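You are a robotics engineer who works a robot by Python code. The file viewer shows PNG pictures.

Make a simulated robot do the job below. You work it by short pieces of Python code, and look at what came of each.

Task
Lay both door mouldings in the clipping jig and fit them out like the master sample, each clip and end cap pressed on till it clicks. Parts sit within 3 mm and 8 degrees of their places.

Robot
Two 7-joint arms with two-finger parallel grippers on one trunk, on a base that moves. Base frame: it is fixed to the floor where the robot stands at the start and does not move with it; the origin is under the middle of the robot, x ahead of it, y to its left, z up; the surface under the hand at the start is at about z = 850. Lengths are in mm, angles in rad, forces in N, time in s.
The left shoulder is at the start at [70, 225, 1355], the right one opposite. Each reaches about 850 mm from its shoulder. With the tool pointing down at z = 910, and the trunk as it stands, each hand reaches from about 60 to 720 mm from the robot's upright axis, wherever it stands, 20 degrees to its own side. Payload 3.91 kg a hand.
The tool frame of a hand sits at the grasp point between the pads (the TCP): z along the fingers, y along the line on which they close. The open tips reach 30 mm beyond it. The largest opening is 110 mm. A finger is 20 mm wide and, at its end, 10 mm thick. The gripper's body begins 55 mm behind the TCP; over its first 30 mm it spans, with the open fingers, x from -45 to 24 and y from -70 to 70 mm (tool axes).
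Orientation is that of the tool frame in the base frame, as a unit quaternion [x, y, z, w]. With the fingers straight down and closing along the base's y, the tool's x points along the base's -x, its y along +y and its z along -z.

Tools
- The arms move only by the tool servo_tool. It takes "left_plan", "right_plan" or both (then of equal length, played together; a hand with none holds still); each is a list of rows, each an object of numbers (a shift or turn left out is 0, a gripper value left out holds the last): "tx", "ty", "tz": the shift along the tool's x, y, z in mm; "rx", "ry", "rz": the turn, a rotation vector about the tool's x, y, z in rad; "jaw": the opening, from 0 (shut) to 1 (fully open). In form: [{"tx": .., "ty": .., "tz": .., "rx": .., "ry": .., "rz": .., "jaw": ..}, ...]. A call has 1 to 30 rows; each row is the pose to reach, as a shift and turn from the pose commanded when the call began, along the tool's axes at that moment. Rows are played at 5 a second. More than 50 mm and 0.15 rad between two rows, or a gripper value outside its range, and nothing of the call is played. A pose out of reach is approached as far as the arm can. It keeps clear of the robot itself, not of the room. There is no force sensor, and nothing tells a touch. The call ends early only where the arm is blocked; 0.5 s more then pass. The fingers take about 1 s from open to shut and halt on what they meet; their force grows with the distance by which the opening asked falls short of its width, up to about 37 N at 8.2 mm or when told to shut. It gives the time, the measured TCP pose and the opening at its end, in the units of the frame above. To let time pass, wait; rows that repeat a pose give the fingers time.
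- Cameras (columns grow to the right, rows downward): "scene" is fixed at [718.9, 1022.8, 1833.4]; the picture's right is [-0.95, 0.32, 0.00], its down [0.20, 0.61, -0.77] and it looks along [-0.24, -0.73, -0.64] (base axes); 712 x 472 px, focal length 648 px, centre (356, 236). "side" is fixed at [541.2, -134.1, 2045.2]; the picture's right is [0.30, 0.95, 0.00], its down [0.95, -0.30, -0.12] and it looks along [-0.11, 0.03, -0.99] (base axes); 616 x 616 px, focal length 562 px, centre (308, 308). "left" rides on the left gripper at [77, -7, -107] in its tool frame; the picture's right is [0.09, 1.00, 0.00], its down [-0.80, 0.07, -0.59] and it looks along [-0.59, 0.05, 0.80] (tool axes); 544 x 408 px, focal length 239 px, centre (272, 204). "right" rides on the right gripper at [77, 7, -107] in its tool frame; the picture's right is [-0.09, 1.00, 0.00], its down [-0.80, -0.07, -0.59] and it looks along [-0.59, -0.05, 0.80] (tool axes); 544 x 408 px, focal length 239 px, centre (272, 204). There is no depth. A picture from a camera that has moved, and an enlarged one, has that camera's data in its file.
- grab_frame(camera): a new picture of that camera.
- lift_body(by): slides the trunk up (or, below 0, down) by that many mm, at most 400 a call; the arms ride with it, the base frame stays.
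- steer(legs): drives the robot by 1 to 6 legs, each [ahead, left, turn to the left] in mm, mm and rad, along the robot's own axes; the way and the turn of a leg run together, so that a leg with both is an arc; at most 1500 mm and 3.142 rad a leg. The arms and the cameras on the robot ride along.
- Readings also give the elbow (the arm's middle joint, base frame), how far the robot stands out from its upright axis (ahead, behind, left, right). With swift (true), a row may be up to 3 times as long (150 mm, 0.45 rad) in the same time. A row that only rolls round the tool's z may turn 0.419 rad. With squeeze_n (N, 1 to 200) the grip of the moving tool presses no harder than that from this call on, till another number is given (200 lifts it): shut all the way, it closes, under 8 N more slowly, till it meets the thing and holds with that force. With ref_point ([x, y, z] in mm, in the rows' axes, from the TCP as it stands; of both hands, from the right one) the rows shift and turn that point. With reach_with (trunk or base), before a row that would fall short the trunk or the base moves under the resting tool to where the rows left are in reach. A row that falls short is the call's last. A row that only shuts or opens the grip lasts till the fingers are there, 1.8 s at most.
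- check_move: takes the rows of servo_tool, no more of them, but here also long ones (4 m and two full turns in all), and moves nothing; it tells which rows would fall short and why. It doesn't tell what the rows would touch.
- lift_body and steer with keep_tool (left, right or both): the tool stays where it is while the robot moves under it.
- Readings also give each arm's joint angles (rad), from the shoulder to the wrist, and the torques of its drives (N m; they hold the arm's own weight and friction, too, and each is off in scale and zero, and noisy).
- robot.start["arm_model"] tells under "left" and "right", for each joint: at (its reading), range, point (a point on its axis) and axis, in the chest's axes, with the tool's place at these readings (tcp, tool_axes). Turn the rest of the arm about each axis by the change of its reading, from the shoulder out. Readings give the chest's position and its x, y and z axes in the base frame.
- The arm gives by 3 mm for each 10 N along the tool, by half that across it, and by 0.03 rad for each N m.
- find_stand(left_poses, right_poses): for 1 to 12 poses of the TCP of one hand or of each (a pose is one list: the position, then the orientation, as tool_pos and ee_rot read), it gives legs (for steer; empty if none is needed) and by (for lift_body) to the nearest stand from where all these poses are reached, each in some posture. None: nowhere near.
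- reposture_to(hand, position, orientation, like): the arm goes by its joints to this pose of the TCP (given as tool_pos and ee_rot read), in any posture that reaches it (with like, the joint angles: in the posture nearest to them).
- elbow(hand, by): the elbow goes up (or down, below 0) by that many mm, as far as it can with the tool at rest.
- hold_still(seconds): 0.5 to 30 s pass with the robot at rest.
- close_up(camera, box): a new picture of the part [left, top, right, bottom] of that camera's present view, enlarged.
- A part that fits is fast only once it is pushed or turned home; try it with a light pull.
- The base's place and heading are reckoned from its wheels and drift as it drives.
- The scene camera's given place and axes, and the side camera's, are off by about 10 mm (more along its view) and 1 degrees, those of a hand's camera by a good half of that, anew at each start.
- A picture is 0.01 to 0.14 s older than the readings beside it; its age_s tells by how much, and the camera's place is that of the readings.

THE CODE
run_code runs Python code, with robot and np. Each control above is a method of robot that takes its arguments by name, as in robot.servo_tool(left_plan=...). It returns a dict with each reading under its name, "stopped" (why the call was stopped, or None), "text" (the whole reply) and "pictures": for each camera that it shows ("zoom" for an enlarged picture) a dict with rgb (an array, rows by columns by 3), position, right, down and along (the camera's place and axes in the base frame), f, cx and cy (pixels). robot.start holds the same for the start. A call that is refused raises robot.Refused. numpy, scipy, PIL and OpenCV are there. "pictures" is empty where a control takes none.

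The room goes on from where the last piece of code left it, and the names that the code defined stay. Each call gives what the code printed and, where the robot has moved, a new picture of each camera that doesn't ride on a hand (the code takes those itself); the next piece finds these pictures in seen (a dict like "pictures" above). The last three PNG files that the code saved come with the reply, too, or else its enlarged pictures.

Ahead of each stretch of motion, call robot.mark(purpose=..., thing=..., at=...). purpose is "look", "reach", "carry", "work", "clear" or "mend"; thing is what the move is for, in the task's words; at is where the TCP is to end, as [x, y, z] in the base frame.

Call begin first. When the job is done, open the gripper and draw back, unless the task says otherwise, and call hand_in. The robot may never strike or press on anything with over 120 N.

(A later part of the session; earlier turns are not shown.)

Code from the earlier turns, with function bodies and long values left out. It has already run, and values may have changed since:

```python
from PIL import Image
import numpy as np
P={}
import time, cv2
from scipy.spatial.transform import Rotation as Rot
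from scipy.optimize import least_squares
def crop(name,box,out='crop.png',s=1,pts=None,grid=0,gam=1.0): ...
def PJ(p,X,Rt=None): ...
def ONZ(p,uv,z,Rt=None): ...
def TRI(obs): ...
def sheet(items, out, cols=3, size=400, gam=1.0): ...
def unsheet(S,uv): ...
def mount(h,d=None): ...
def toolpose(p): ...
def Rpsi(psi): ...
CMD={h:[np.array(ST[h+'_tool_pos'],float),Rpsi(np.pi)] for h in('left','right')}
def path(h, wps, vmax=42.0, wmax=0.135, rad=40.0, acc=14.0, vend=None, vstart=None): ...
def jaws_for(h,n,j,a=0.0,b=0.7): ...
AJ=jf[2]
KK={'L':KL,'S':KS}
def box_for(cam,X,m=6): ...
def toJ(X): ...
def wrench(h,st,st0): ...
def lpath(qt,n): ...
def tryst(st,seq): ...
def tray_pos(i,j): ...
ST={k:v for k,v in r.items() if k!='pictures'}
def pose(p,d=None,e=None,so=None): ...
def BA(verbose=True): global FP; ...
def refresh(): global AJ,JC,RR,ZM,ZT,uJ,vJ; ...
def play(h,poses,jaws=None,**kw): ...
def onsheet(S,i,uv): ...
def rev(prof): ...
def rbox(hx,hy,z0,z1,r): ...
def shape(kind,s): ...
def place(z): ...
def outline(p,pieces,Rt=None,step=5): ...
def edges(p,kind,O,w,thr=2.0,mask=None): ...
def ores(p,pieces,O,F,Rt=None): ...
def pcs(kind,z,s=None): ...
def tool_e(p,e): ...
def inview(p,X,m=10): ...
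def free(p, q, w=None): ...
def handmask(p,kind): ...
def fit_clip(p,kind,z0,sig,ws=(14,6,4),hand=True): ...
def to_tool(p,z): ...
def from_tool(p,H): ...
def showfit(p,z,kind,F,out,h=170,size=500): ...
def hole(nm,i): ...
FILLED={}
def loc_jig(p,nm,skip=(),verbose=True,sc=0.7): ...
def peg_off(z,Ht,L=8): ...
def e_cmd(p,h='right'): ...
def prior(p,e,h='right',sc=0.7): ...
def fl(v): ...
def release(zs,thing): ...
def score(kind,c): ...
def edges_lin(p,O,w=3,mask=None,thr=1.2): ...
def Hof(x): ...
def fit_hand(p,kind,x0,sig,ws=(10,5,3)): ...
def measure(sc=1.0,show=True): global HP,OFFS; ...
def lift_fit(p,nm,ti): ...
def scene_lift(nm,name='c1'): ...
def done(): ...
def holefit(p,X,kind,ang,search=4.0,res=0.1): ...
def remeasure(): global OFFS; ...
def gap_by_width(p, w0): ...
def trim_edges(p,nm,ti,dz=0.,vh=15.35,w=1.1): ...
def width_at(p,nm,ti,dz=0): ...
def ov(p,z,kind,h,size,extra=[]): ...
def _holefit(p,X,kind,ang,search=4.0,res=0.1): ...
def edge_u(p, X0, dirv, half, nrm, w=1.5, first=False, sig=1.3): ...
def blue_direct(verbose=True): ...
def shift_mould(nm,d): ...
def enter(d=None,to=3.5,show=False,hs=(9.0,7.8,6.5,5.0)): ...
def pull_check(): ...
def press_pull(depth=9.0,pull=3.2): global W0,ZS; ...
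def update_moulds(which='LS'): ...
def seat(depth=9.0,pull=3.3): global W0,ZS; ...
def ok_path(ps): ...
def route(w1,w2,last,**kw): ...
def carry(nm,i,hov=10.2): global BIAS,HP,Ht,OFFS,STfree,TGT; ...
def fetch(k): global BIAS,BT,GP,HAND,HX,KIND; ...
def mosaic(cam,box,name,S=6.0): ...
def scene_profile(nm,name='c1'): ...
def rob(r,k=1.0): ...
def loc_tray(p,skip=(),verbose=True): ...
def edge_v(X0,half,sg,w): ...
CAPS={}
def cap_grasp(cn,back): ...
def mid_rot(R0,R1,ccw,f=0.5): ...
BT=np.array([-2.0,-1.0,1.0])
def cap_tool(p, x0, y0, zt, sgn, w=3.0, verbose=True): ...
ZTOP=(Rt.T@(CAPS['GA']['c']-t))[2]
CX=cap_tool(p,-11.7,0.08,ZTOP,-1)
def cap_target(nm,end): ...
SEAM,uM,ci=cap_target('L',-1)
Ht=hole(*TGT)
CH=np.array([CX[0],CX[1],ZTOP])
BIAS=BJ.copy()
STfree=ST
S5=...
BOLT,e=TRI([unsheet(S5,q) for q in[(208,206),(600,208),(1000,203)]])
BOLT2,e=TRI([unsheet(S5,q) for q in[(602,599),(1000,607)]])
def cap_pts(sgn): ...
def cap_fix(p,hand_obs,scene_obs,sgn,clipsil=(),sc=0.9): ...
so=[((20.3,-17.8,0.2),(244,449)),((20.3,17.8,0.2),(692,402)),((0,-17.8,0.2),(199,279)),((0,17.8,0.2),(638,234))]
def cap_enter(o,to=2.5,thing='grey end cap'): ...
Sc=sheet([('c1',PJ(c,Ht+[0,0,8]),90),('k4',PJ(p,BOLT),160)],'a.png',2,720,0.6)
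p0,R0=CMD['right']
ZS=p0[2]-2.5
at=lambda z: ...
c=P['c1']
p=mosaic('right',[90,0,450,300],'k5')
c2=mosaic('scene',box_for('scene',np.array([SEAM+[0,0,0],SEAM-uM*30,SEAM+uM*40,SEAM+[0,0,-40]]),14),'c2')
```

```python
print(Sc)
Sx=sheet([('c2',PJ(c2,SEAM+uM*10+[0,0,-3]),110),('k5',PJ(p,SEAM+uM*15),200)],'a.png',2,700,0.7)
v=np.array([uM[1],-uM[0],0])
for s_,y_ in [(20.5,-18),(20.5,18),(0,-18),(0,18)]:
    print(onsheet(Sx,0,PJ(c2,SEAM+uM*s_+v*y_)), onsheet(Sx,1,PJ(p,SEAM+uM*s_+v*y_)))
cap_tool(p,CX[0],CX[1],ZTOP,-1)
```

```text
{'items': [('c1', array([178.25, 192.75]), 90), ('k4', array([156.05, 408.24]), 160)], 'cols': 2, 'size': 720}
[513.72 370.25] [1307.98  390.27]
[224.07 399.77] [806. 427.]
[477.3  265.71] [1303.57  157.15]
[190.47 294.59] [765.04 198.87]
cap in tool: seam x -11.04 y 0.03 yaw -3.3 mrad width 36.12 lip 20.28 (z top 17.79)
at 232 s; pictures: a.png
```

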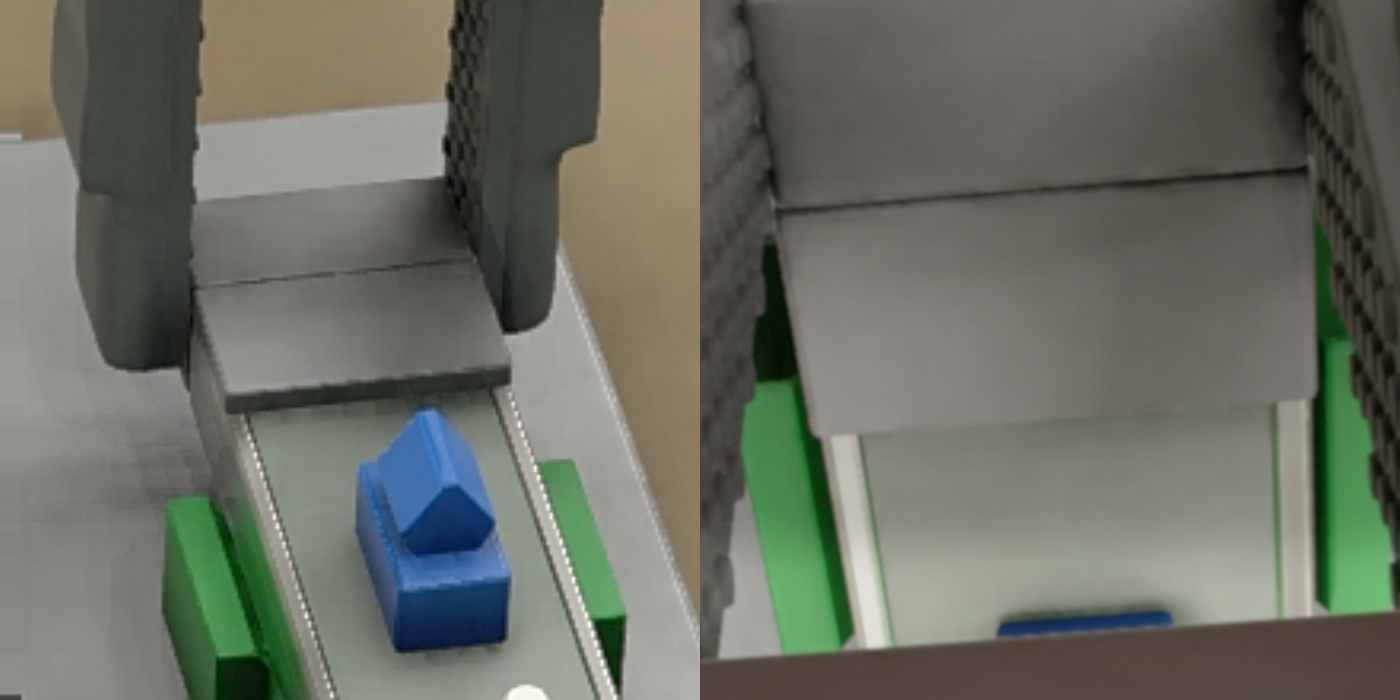

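```python
r=play('right',[at(-6),at(-7.5)]);print('F',wrench('right',ST,STfree)[0])
scene_lift('L');scene_profile('L');c=P['c1']
p=mosaic('right',[90,0,450,300],'k6')
c3=mosaic('scene',box_for('scene',np.array([SEAM+[0,0,0],SEAM-uM*30,SEAM+uM*40,SEAM+[0,0,-40]]),14),'c3')
Sx=sheet([('c3',PJ(c3,SEAM+uM*10+[0,0,-3]),110),('k6',PJ(p,SEAM+uM*15),200)],'a.png',2,700,0.7)
cap_tool(p,CX[0],CX[1],ZTOP,-1)
```

```text
t=232.3 rows=2 right pos=[269.4 -91.1 908.1] -cmd=[-3.24 -2.9   9.08] rot(mrad)=[ 4.33  1.12 -8.61] grip=34.7 stopped=None
   q [1.168, 1.435, -2.152, 2.377, -0.798, -0.688, 1.087] tau [-0.31, 1.17, -0.26, 1.8, 0.78, 0.76, 0.07] chest [22.9, 118.6, 1354.4]
F [-3.27 -8.96 25.98  0.89 -1.25  0.03]
scene: holes rose [(9, -0.1)]
scene: seated clips rose [(1, 0.28, 56), (2, 0.78, 55), (3, 0.77, 55), (4, 0.13, 59), (5, 0.71, 61), (6, 0.14, 65), (7, -0.03, 68), (8, 0.6, 65)]
cap in tool: seam x -11.05 y 0.01 yaw -4.4 mrad width 36.16 lip 20.30 (z top 17.79)
at 232 s; pictures: scene, side, a.png
```

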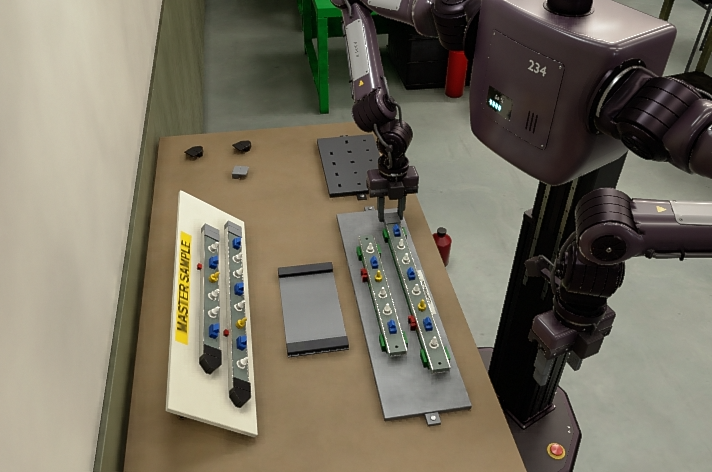

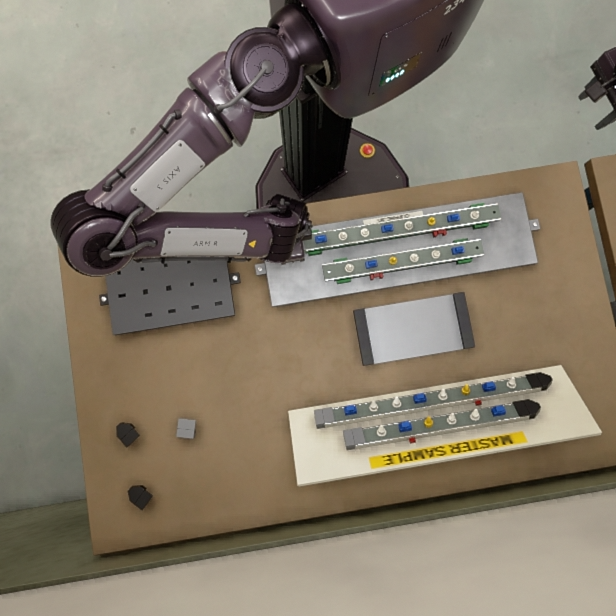

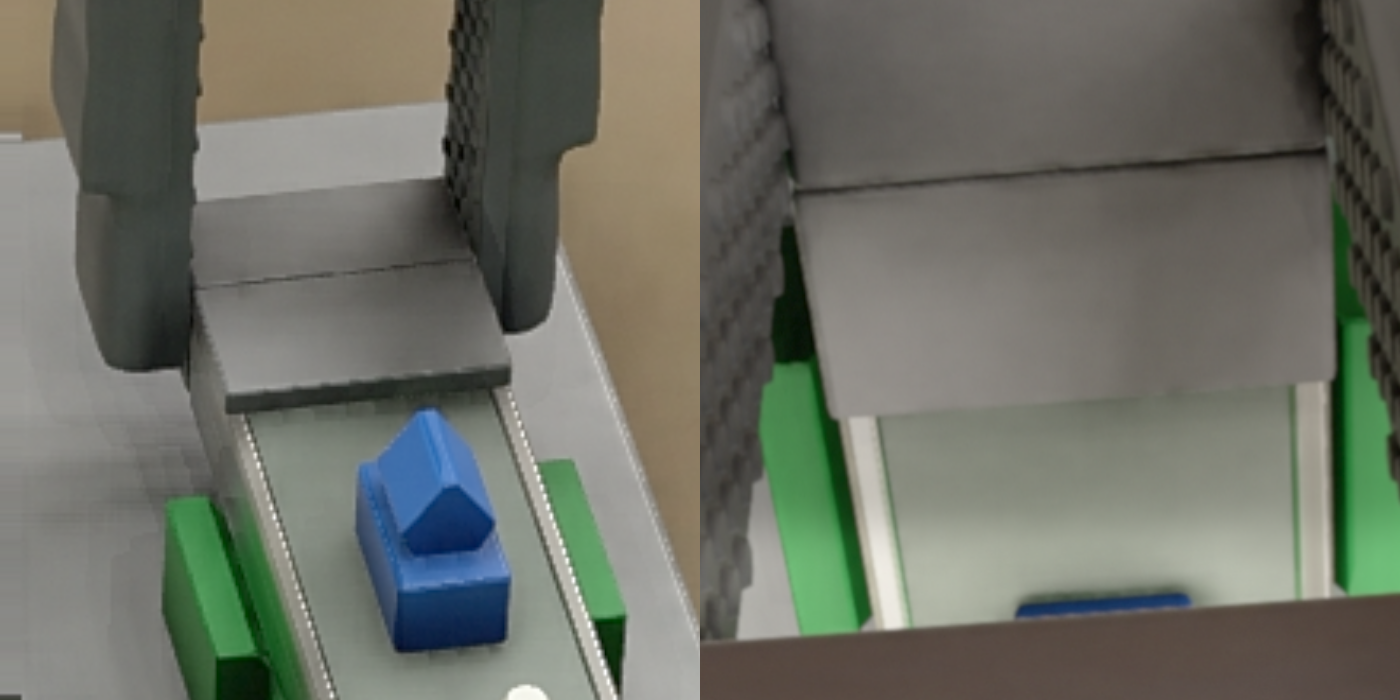

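```python
r=play('right',[at(-9.5),at(-3),at(1.5),at(3.2)]);print('F',wrench('right',ST,STfree)[0])
scene_lift('L');scene_profile('L');c=P['c1']
p=mosaic('right',[90,0,450,300],'k7')
c4=mosaic('scene',box_for('scene',np.array([SEAM+[0,0,0],SEAM-uM*30,SEAM+uM*40,SEAM+[0,0,-40]]),14),'c4')
Sx=sheet([('c4',PJ(c4,SEAM+uM*10+[0,0,-3]),110),('k7',PJ(P['k6'],SEAM+uM*15),200)],'a.png',2,700,0.7)
cap_tool(p,CX[0],CX[1],ZTOP,-1)
```

```text
t=233.4 rows=4 right pos=[268.4 -91.5 910.5] -cmd=[-4.24 -3.3   0.78] rot(mrad)=[-2.63  3.02 -7.3 ] grip=34.7 stopped=None
   q [1.166, 1.435, -2.145, 2.384, -0.817, -0.693, 1.103] tau [3.31, 3.47, 2.19, 5.48, 0.06, -0.08, 0.11] chest [24.8, 117.9, 1353.0]
F [-2.32 -2.14 -3.05  0.57 -0.96  0.08]
scene: holes rose [(9, 1.04)]
scene: seated clips rose [(1, 1.77, 56), (2, 2.33, 54), (3, 2.25, 54), (4, 1.32, 60), (5, 2.05, 57), (6, 1.27, 65), (7, 0.96, 65), (8, 1.78, 60)]
cap in tool: seam x -11.08 y 0.02 yaw -3.3 mrad width 36.18 lip 20.40 (z top 17.79)
at 233 s; pictures: scene, side, a.png
```

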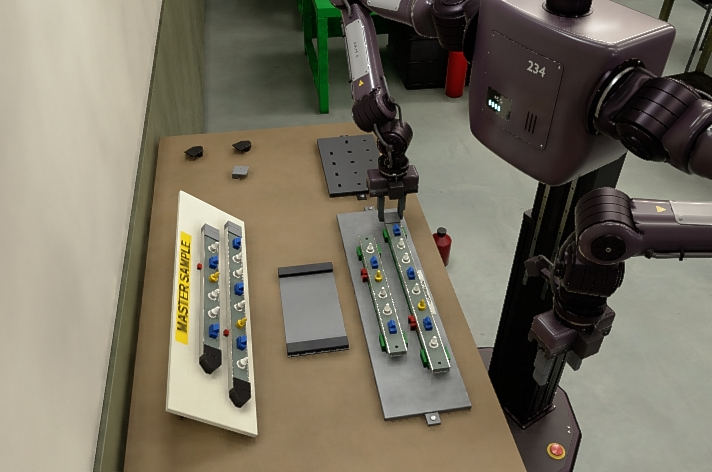

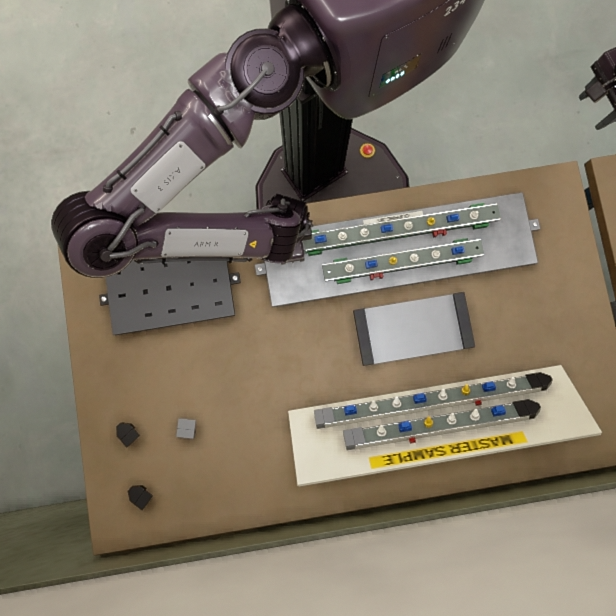

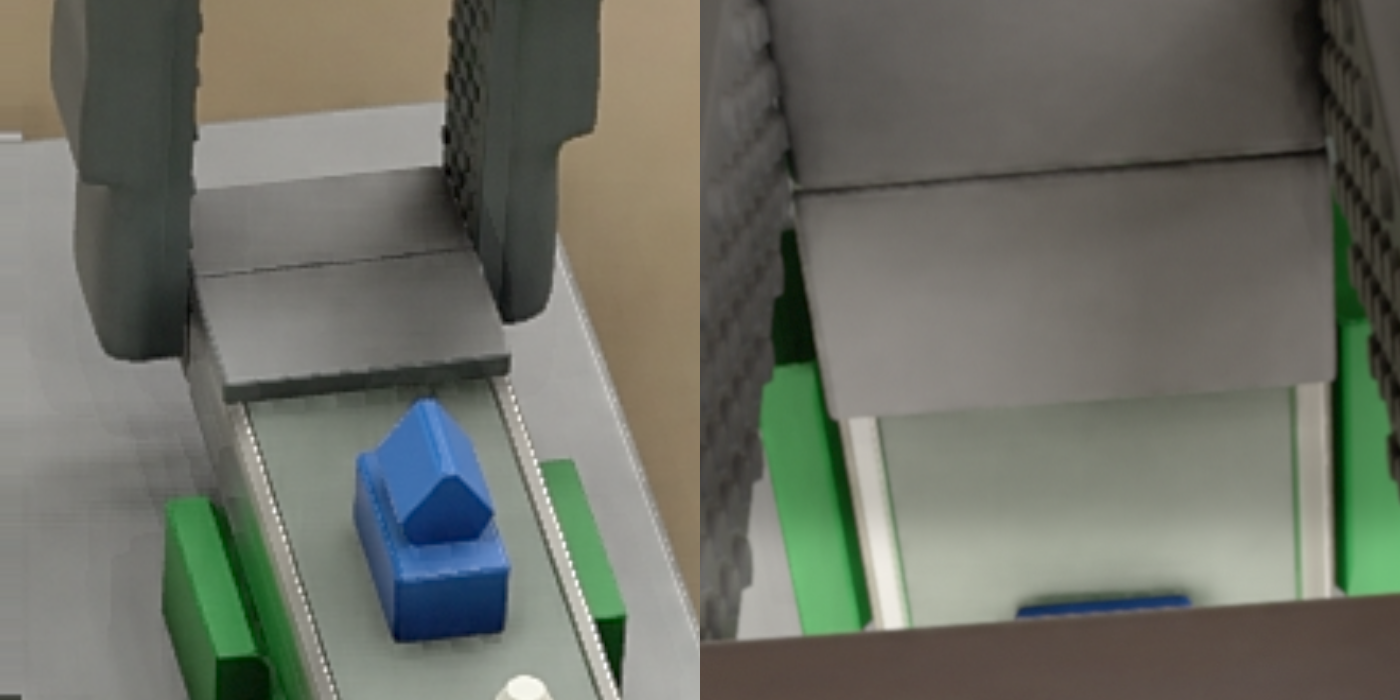

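```python
OPEN=50.
r=release(ZS+1.0,'grey end cap');FILLED[('L',0)]=np.zeros(6)
def cap_reach(cn,name,zup=942,ccw=True,via=[]):
    global G,RG,BIAS,PH
    G,RG=cap_grasp(cn,11.7);p0,R0=CMD['right'];BIAS=BT.copy();hv=G-BT+[0,0,26]
    ps=path('right',[(np.r_[p0[:2],zup],R0,16)]+via+[(np.r_[hv[:2],zup-4],RG,24),(hv,RG)],vmax=46,acc=12)
    robot.mark(purpose='reach',thing=name,at=fl(G-BT))
    r=play('right',ps,jaws_for('right',len(ps),52.,0.2,0.7))
    PH=mosaic('right',[90,0,450,300],'k1');sg=-1 if cn[0]=='G' else 1
    o=cap_tool(PH,sg*11.7,0,ZTOP+26,sg,w=4.5)
    Mt=mount('right');pts=[PJ(PH,np.array([o[0]+sg*s,o[1]+y,ZTOP+26]),Mt) for s in(-11,0,20.5) for y in(-18,18)]
    c=np.mean(pts,0);crop(PH,[c[0]-380,c[1]-330,c[0]+380,c[1]+330],'a.png',1,pts=pts,gam=0.7)
    return o
o=cap_reach('GB','grey end cap')
scene_lift('L');scene_profile('L')
```

```text
t=234.1 rows=2 right pos=[268.7 -90.7 909.7] -cmd=[-3.94 -2.5   2.18] rot(mrad)=[ -5.45   3.21 -10.13] grip=49.8 stopped=None
   q [1.164, 1.429, -2.145, 2.381, -0.813, -0.695, 1.105] tau [4.1, 3.54, 2.44, 4.92, 0.06, -0.07, 0.12] chest [24.5, 118.0, 1353.2]
t=238.1 rows=15 right pos=[ 579.9 -416.   909.2] -cmd=[-6.2  -5.41  0.47] rot(mrad)=[ 1.15 -4.32 -5.65] grip=51.5 stopped=None
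   q [1.265, 1.199, -1.95, 0.778, -0.988, 0.368, -1.169] tau [10.5, 6.18, 3.12, -2.42, 0.11, -0.17, 0.11] chest [26.3, 117.6, 1353.9]
cap in tool: seam x -11.60 y -0.29 yaw -6.7 mrad width 35.30 lip 20.40 (z top 43.79)
scene: holes rose [(9, 0.12)]
scene: seated clips rose [(1, 0.27, 57), (2, 0.9, 56), (3, 0.91, 57), (4, 0.28, 59), (5, 0.88, 61), (6, 0.32, 65), (7, 0.15, 68), (8, 0.78, 65)]
at 238 s; pictures: scene, side, a.png
```

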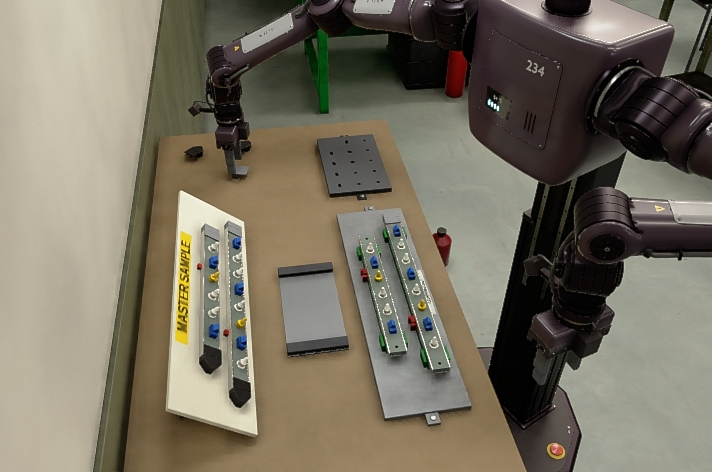

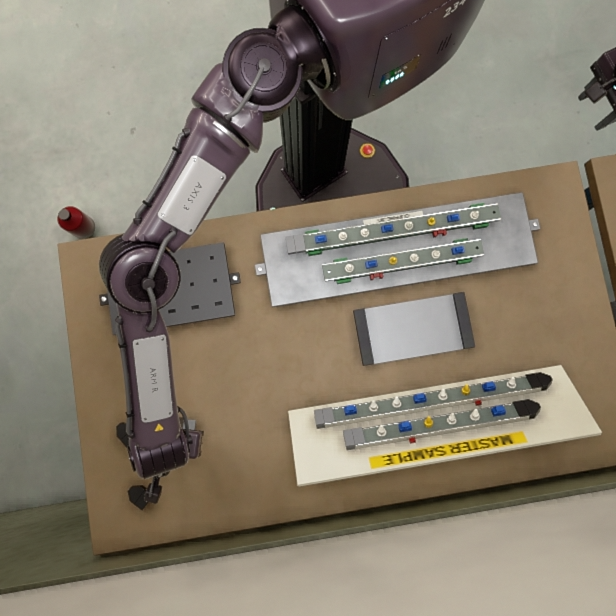

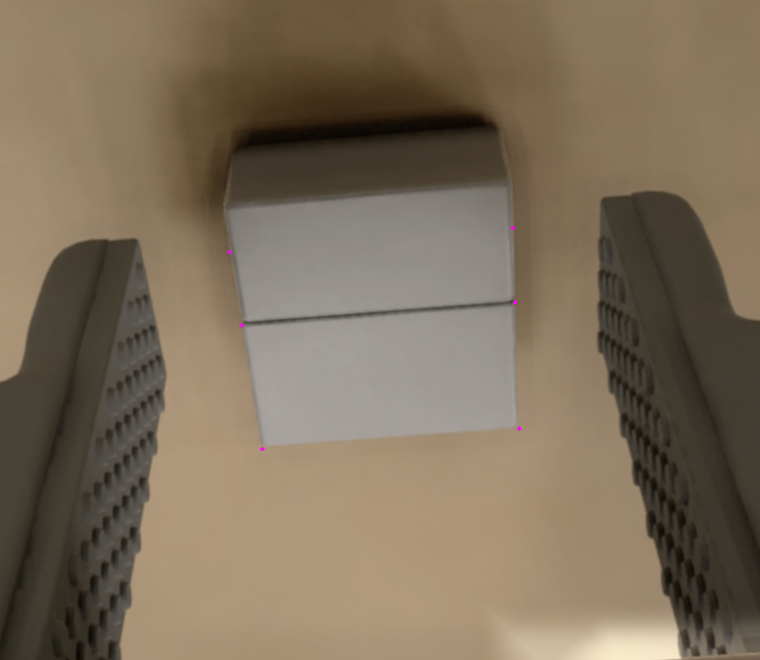

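```python
def cap_grip(o,sg,name):
    global CX,CH
    p0,R0=CMD['right'];q=p0+R0@np.array([o[0]-sg*11.5,o[1],0])-[0,0,26]
    robot.mark(purpose='reach',thing=name,at=fl(q))
    ps=path('right',[(q,R0)],vmax=16,acc=9)
    r=play('right',ps+[ps[-1]],[None]*len(ps)+[0])
    p=mosaic('right',[90,0,450,300],'k2');CX=cap_tool(p,sg*11.4,0,ZTOP,sg);CH=np.array([CX[0],CX[1],ZTOP])
    Mt=mount('right');pts=[PJ(p,np.array([CX[0]+sg*s,CX[1]+y,ZTOP]),Mt) for s in(-11,0,20.5) for y in(-18,18)]
    c=np.mean(pts,0);crop(p,[c[0]-380,c[1]-330,c[0]+380,c[1]+330],'a.png',1,pts=pts,gam=0.7)
cap_grip(o,-1,'grey end cap')
c=mosaic('scene',box_for('scene',np.array([G+[0,0,-35],G+[30,30,0],G-[30,30,0]]),10),'c1')
Sx=sheet([('c1',PJ(c,CAPS['GB']['c']),110)],'b.png',1,600,0.7)
update_moulds()
```

```text
t=240.8 rows=5 right pos=[ 579.5 -414.6  883.6] -cmd=[-6.62 -4.31  0.87] rot(mrad)=[ 0.4   1.96 -9.98] grip=34.8 stopped=None
   q [1.178, 1.126, -1.951, 0.684, -0.929, 0.421, -1.147] tau [10.3, 7.41, 2.46, -2.58, 0.22, -0.24, 0.1] chest [26.6, 117.7, 1353.9]
cap in tool: seam x -11.59 y 1.16 yaw -1.1 mrad width 37.44 lip 20.34 (z top 17.79)
L shift [-0.14  0.    0.  ] max res 0.03 2 now along 0.46, ends across -0.40 0.28
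S shift [-0.01 -0.    0.  ] max res 0.08 4 now along -0.48, ends across -0.55 0.18
at 241 s; pictures: scene, side, a.png, b.png
```

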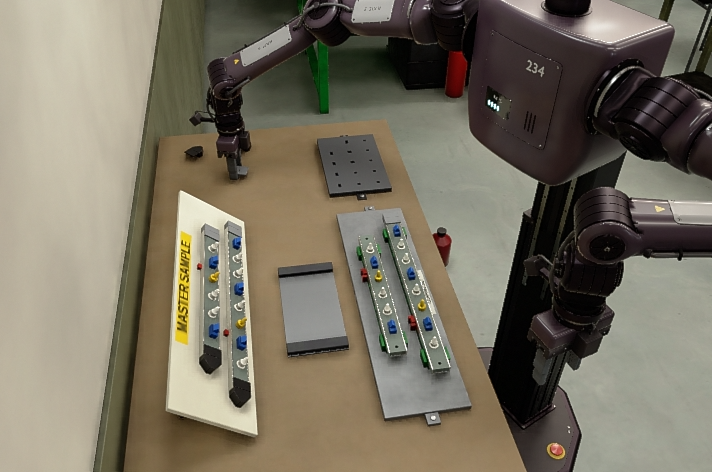

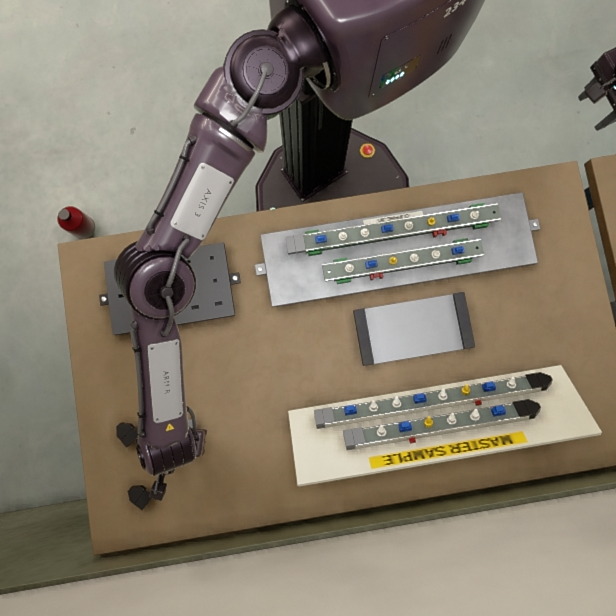

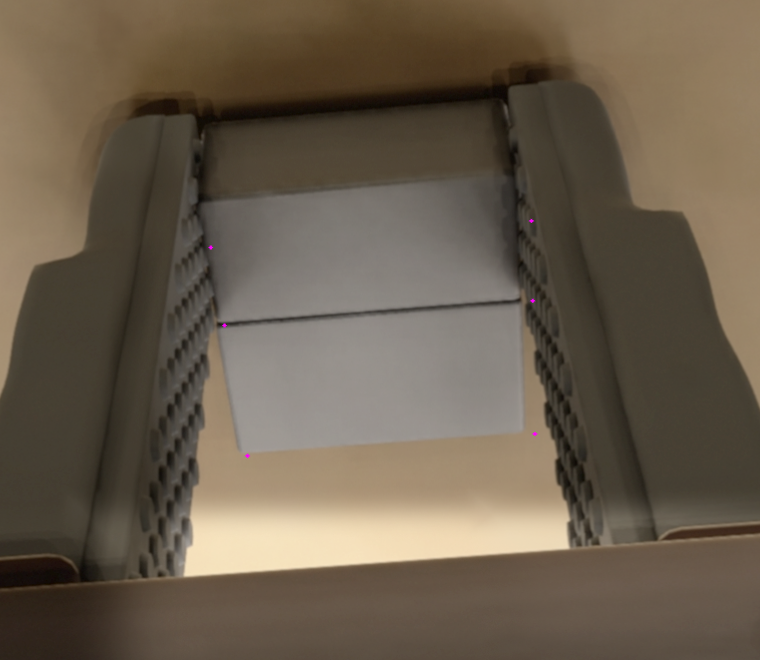

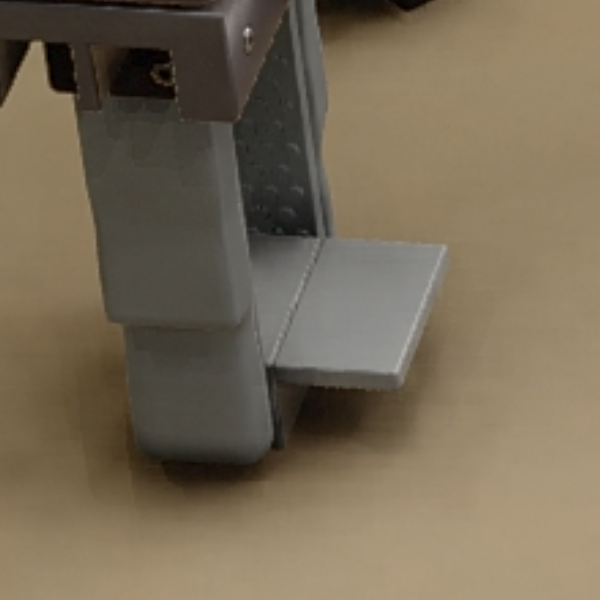

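```python
CX=(-11.59,0.0,-0.001);CH=np.array([CX[0],CX[1],ZTOP])
SEAM0,uM0,_=cap_target('L',-1);v=np.array([uM0[1],-uM0[0],0])
bx=np.array([SEAM0-uM0*30,SEAM0+uM0*40,SEAM0+[0,0,-30]])
c=mosaic('scene',box_for('scene',bx,14),'c5');s=mosaic('side',box_for('side',bx,14),'s5')
Sx=sheet([('c5',PJ(c,SEAM0+uM0*3+[0,0,-3]),80),('s5',PJ(s,SEAM0),80)],'a.png',2,720,0.7)
im=np.array(Image.open('a.png'))
for s_,y_ in [(20.5,-18),(20.5,18),(0,-18),(0,18),(-17.4,-18),(-17.4,18)]:
    for i,pp in enumerate((c,s)):
        q=onsheet(Sx,i,PJ(pp,SEAM0+uM0*s_+v*y_));cv2.circle(im,(int(q[0]*16),int(q[1]*16)),24,(255,0,255),-1,cv2.LINE_AA,4);print(s_,y_,i,q)
Image.fromarray(im).save('a.png')
```

```text
20.5 -18 0 [608.35 439.11]
20.5 -18 1 [1302.04   96.29]
20.5 18 0 [198.73 480.84]
20.5 18 1 [1376.1   541.59]
0 -18 0 [556.85 291.27]
0 -18 1 [1043.48  137.59]
0 18 0 [151.21 332.12]
0 18 1 [1116.65  583.19]
-17.4 -18 0 [513.94 168.12]
-17.4 -18 1 [823.87 172.67]
-17.4 18 0 [111.63 208.23]
-17.4 18 1 [896.3  618.52]
at 241 s; pictures: a.png
```

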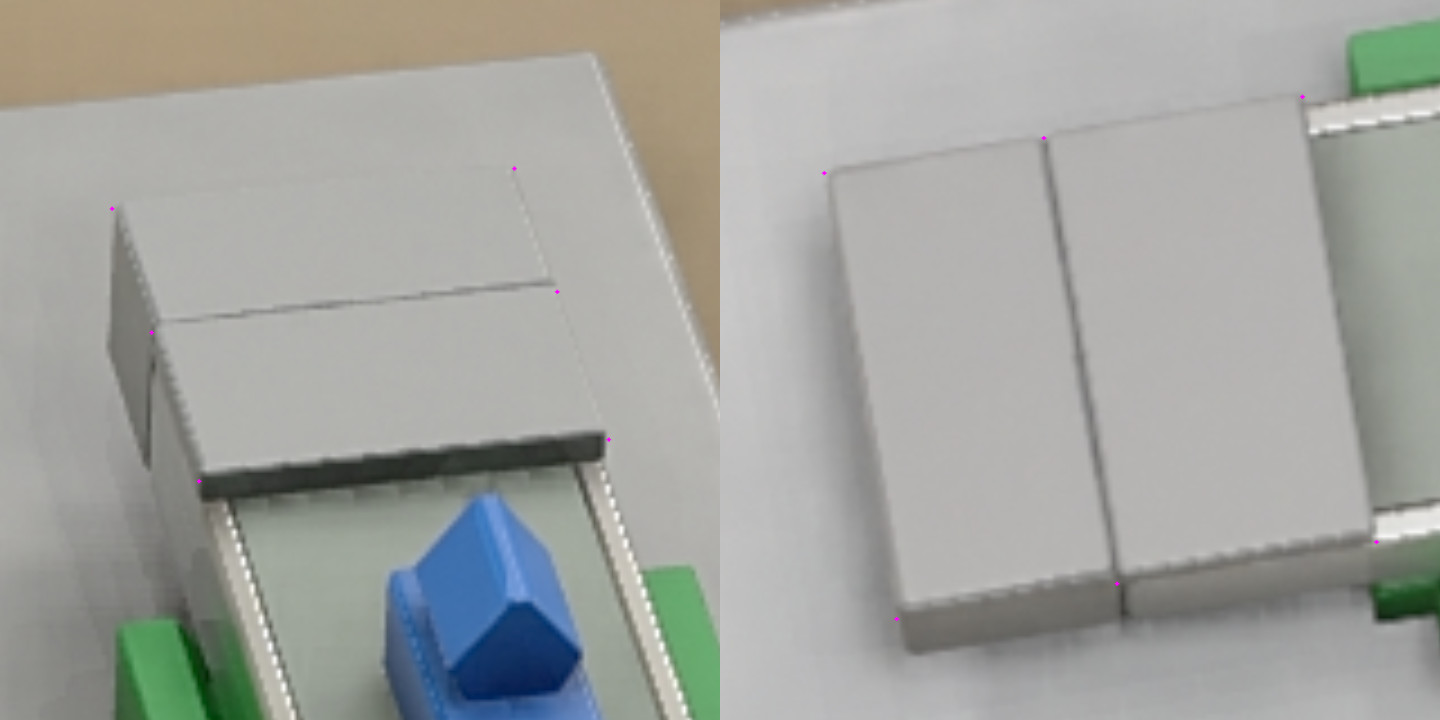

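```python
cm=mosaic('scene',[192,208,256,272],'m1');sm=mosaic('side',[305,398,380,455],'m2')
print(cm['rgb'].shape,sm['rgb'].shape)
a=crop(cm,[0,0,400,400],None,2.5,gam=0.7);Image.fromarray(a).save('a.png')
b=crop(sm,[0,0,460,350],None,2.5,gam=0.7);Image.fromarray(b).save('b.png')
```

```text
(472, 712, 3) (616, 616, 3)
at 241 s; pictures: a.png, b.png
```

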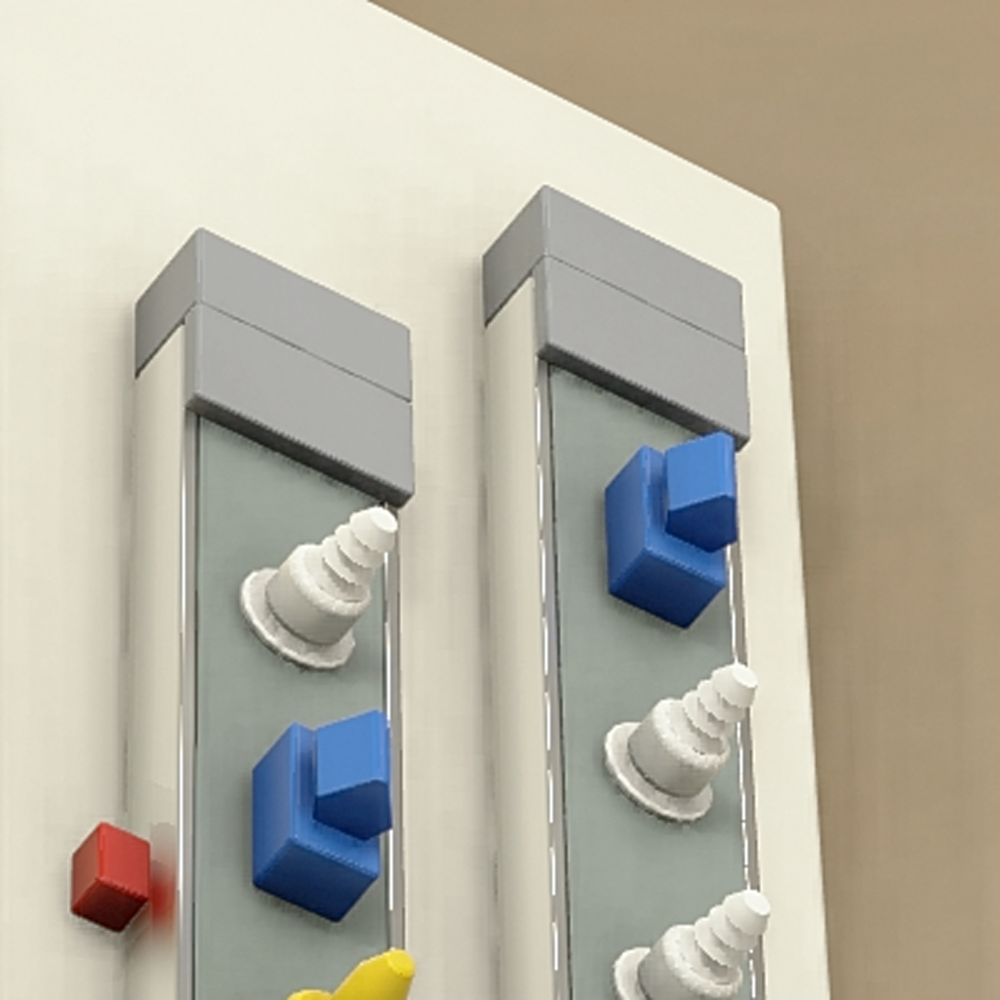

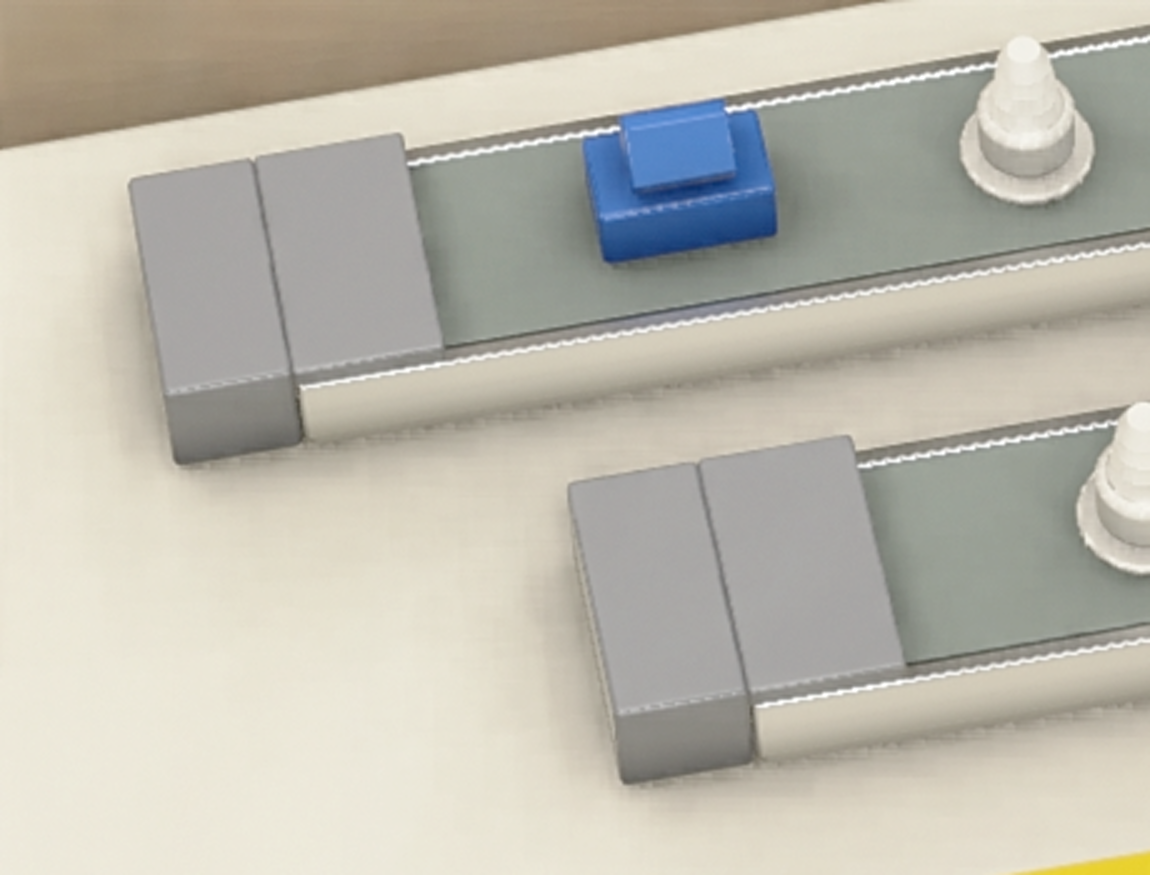

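```python
def cap_target(nm,end):
    i=0 if end<0 else len(KK[nm])-1;H=hole(nm,i);u=hole(nm,len(KK[nm])-1)-hole(nm,0);u[2]=0;u/=np.linalg.norm(u)
    return H+end*12.6*u+[0,0,3.8],u,i
SEAM,uM,ci=cap_target('S',-1);TGT=('S',ci);Ht=hole(*TGT)
BIAS=np.array([-1.4,-0.3,0.3]);RC=Rpsi(np.arctan2(uM[1],uM[0])+np.pi)
q=SEAM-RC@CH-2.5*uM+[0,0,9.8]-BIAS;p0,R0=CMD['right']
ps=path('right',[(np.r_[p0[:2],925],R0,22),(np.r_[q[:2]-8*uM[:2],940],RC,20),(q,RC)],vmax=44,acc=11)
print(len(ps),q,np.round([p[0] for p in ps[-5:]],1))
robot.mark(purpose='carry',thing='grey end cap',at=fl(q-[0,0,9.8]))
r=play('right',ps);STfree=dict(ST)
p=mosaic('right',[90,0,450,300],'k4');print(cap_tool(p,CX[0],CX[1],ZTOP,-1))
c=mosaic('scene',box_for('scene',np.array([SEAM-uM*30,SEAM+uM*40,SEAM+[0,0,-20],SEAM+[0,0,20]]),14),'c1')
Sc=sheet([('c1',PJ(c,SEAM+uM*8+[0,0,7]),90)],'a.png',1,720,0.7)
crop(p,[0,0,2200,1800],'b.png',0.6,gam=0.7);print(p['rgb'].shape,Sc)
```

```text
15 [348.09 -52.64 918.01] [[ 387.2 -119.3  937.5]
 [ 365.6  -87.8  938.8]
 [ 350.9  -64.9  936.5]
 [ 347.8  -54.8  923.8]
 [ 348.1  -52.6  918. ]]
t=244.4 rows=15 right pos=[344.1 -55.6 919.5] -cmd=[-3.99 -2.96  1.49] rot(mrad)=[ -1.31   1.51 -10.46] grip=34.8 stopped=None
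   q [1.211, 1.237, -1.93, 2.251, -1.061, -0.515, 1.323] tau [7.24, 3.53, 3.89, 3.67, 0.06, -0.06, 0.02] chest [25.8, 119.0, 1353.4]
cap in tool: seam x -11.51 y 0.00 yaw -4.4 mrad width 36.04 lip 20.32 (z top 17.79)
(np.float64(-11.509999999999998), np.float64(0.0), np.float64(-0.004444444444444449))
(1794, 2152, 3) {'items': [('c1', array([ 99.52, 135.65]), 90)], 'cols': 1, 'size': 720}
at 244 s; pictures: scene, side, a.png, b.png
```

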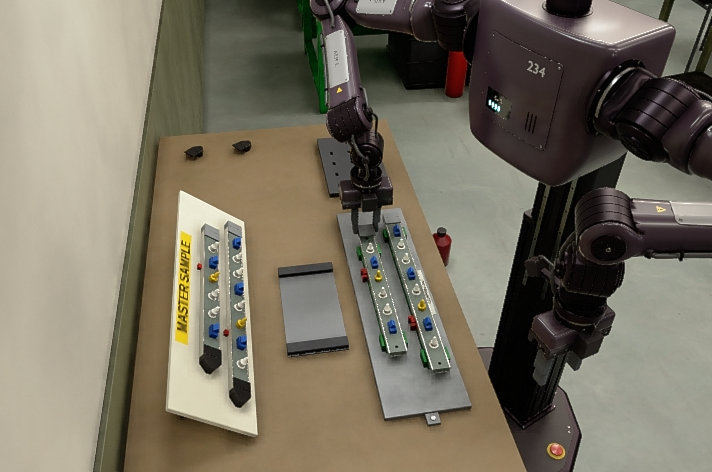

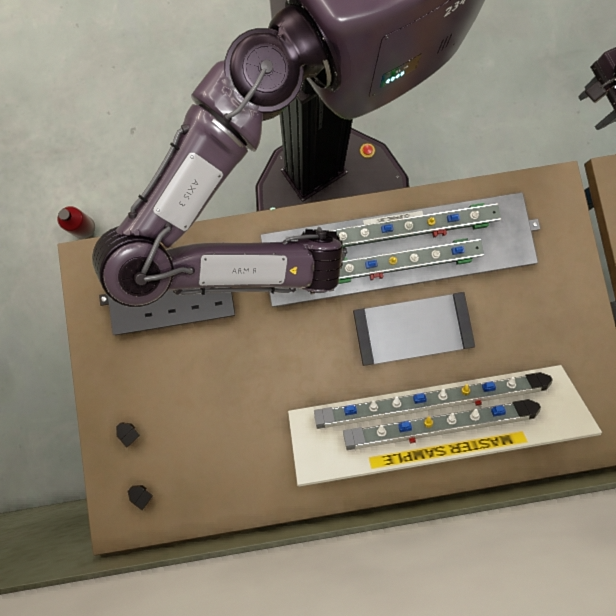

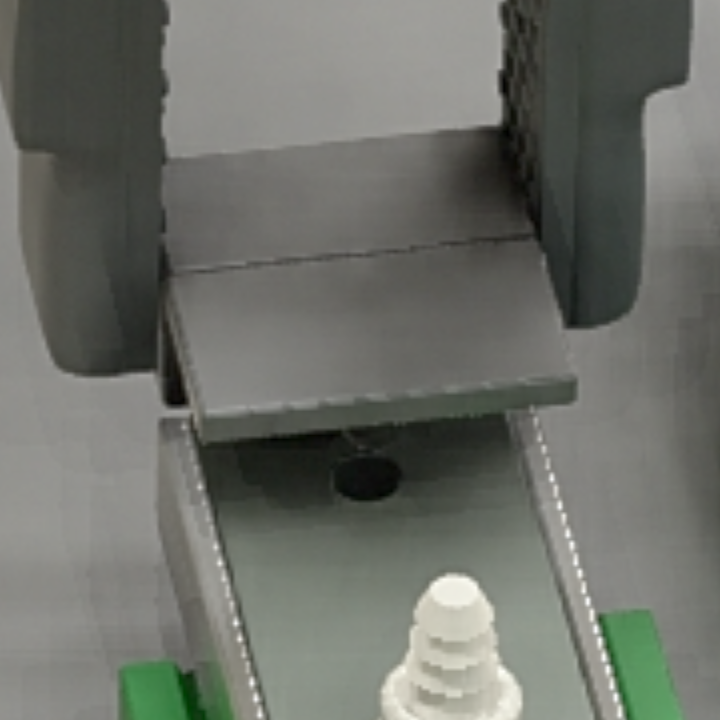

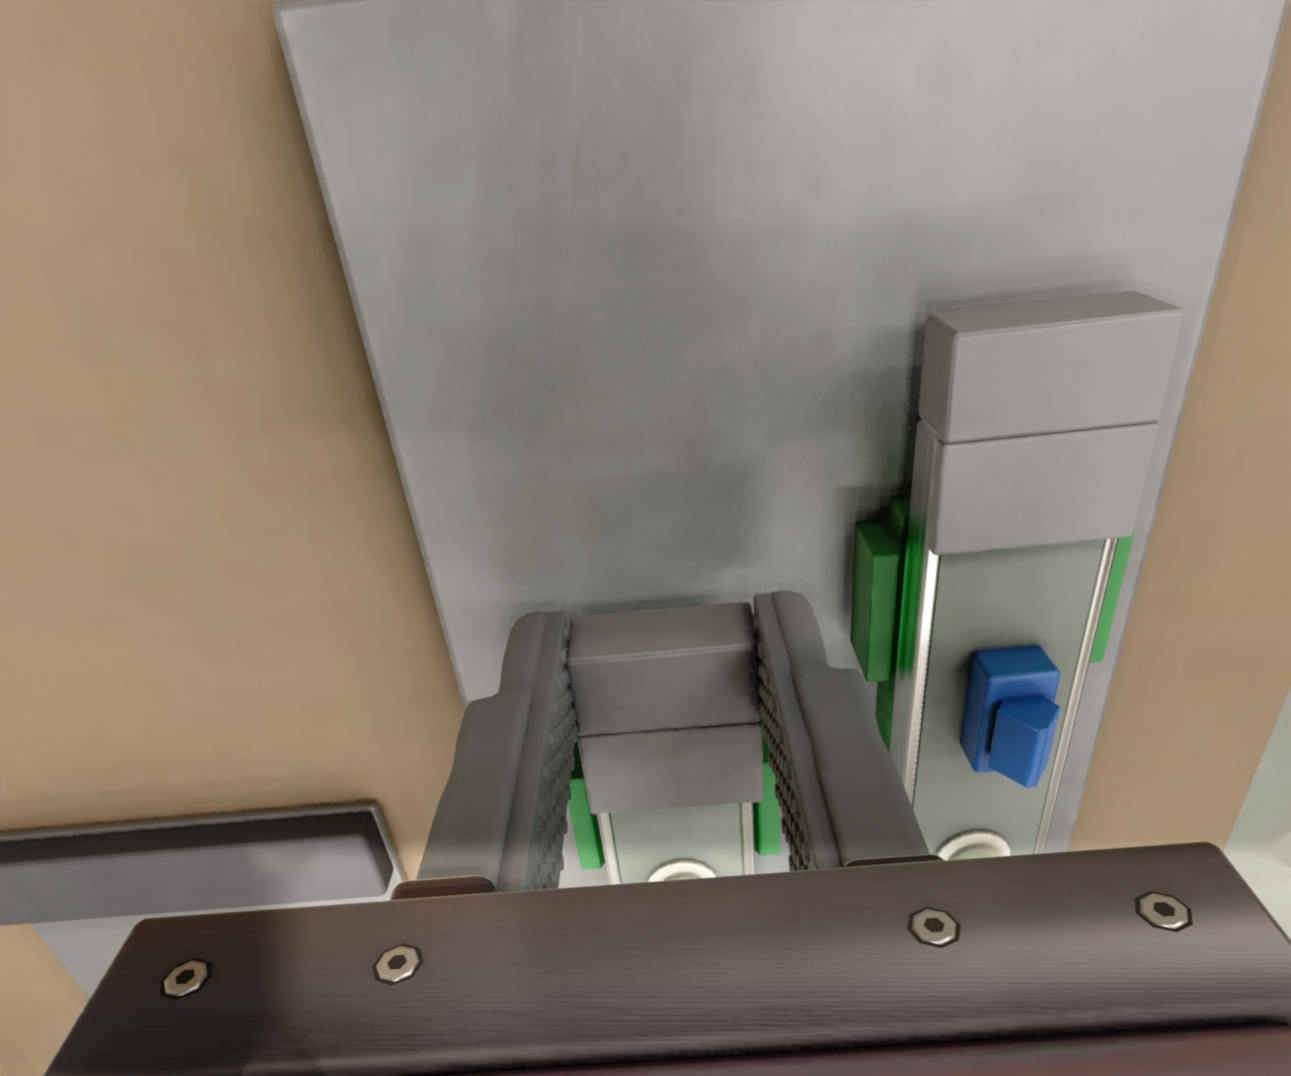

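```python
print(so)
CX=(-11.51,0.0,-0.004);CH=np.array([CX[0],CX[1],ZTOP])
SEAM0,uM0,_=cap_target('L',-1);v0=np.array([uM0[1],-uM0[0],0]);SEAM0[2]=890.8
S6=sheet([('k4',np.array([1755,720.]),240)],'a.png',1,960,0.7)
for s_,y_ in [(20.4,-18),(20.4,18),(0,-18),(0,18),(-17.2,-18),(-17.2,18)]: print(s_,y_,onsheet(S6,0,PJ(p,SEAM0+uM0*s_+v0*y_)))
cp=cap_pts(-1);Tt,tt=toolpose(p)
for s_,y_ in [(20.4,-18),(20.4,18),(0,-18),(0,18)]: print(s_,y_,onsheet(Sc,0,PJ(c,tt+Tt@cp(s_,y_))))
```

```text
[((20.3, -17.8, 0.2), (244, 449)), ((20.3, 17.8, 0.2), (692, 402)), ((0, -17.8, 0.2), (199, 279)), ((0, 17.8, 0.2), (638, 234))]
20.4 -18 [704.52 858.55]
20.4 18 [ 43.07 920.08]
0 -18 [794.43 484.66]
0 18 [ 77.92 555.63]
-17.2 -18 [882.65 117.81]
-17.2 18 [112.04 198.7 ]
20.4 -18 [208.9  395.77]
20.4 18 [588.29 358.02]
0 -18 [173.56 256.09]
0 18 [549.12 219.16]
at 244 s; pictures: a.png
```

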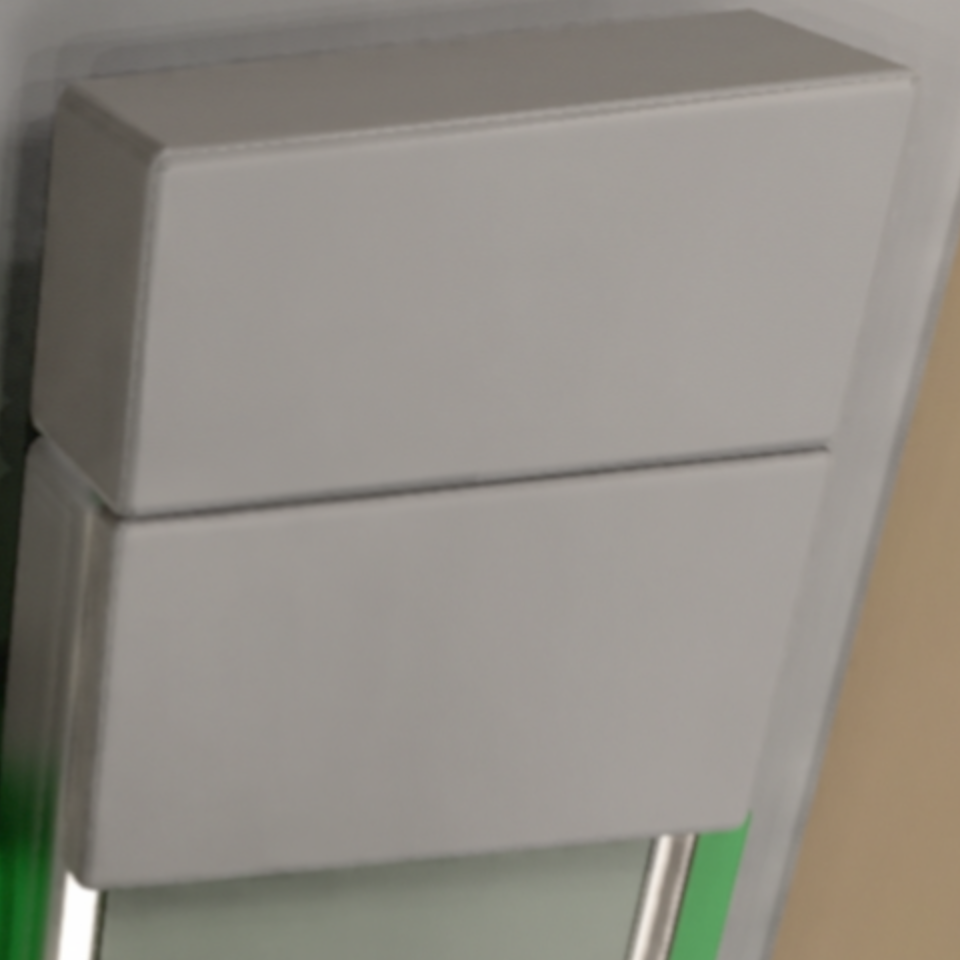

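```python
W_=lambda s_,y_:SEAM0+uM0*s_+v0*y_-[0,0,0.2]
ho=[(W_(s_,y_),unsheet(S6,uv)[1],2.0) for s_,y_,uv in [(-16.9,17.8,(161,153)),(-16.9,-17.9,(915,75)),(0,17.8,(118,519)),(0,-17.9,(829,446)),(20.3,17.8,(88,888)),(20.3,-17.9,(745,826))]]
so=[((20.3,-17.8,0.2),(200,421)),((20.3,17.8,0.2),(577,380)),((0,-17.8,0.2),(167,275)),((0,17.8,0.2),(541,236))]
p['e']=e_cmd(p) if 'e' not in p else p['e']
o,YAW=cap_fix(p,ho,[(q_,unsheet(Sc,uv)[1]) for q_,uv in so],-1)
h=holefit(c,Ht,'c',AJ,4);print(h and (h['X']-Ht,h['rms']))
```

```text
res [-2.   1.3  2.6  0.7 -0.6 -0.8  1.4 -0.2 -2.7 -0.6 -1.1 -0.4  0.3 -1.8 -0.3 -0.5 -0.7  0.9 -1.7  1.7] dz in hand -0.17 true-cmd [-2.23  0.46  1.48] [-3.56  2.97 -2.32]
PEG along -2.15 across -0.87 lip height 11.86 yaw -6.3 lip pitch -4.0
(array([-0.01, -0.18,  0.  ]), np.float64(0.05932456023845584))
at 244 s; pictures: none, as the robot has not moved
```

```python
cap_enter(o,2.5,'grey end cap')
c=mosaic('scene',box_for('scene',np.array([SEAM-uM*30,SEAM+uM*40,SEAM+[0,0,-20],SEAM+[0,0,20]]),14),'c1')
Sc=sheet([('c1',PJ(c,SEAM+uM*8+[0,0,7]),90)],'a.png',1,720,0.7)
v=np.array([uM[1],-uM[0],0])
for s_,y_ in [(20.4,-18),(20.4,18),(0,-18),(0,18)]: print(s_,y_,onsheet(Sc,0,PJ(c,SEAM+uM*s_+v*y_)))
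```

```text
t=246.5 rows=5 right pos=[345.4 -52.6 910. ] -cmd=[-3.86 -1.96  1.35] rot(mrad)=[-1.31  1.51 -7.64] grip=34.8 stopped=None
   q [1.192, 1.216, -1.936, 2.222, -1.033, -0.524, 1.307] tau [6.47, 3.79, 3.86, 3.37, 0.16, -0.19, 0.04] chest [25.9, 119.1, 1353.4]
F [ 0.52  0.7   1.75 -0.19  0.32  0.02]
20.4 -18 [570.76 481.91]
20.4 18 [192.95 521.32]
0 -18 [530.24 342.89]
0 18 [156.23 381.45]
at 247 s; pictures: scene, side, a.png
```

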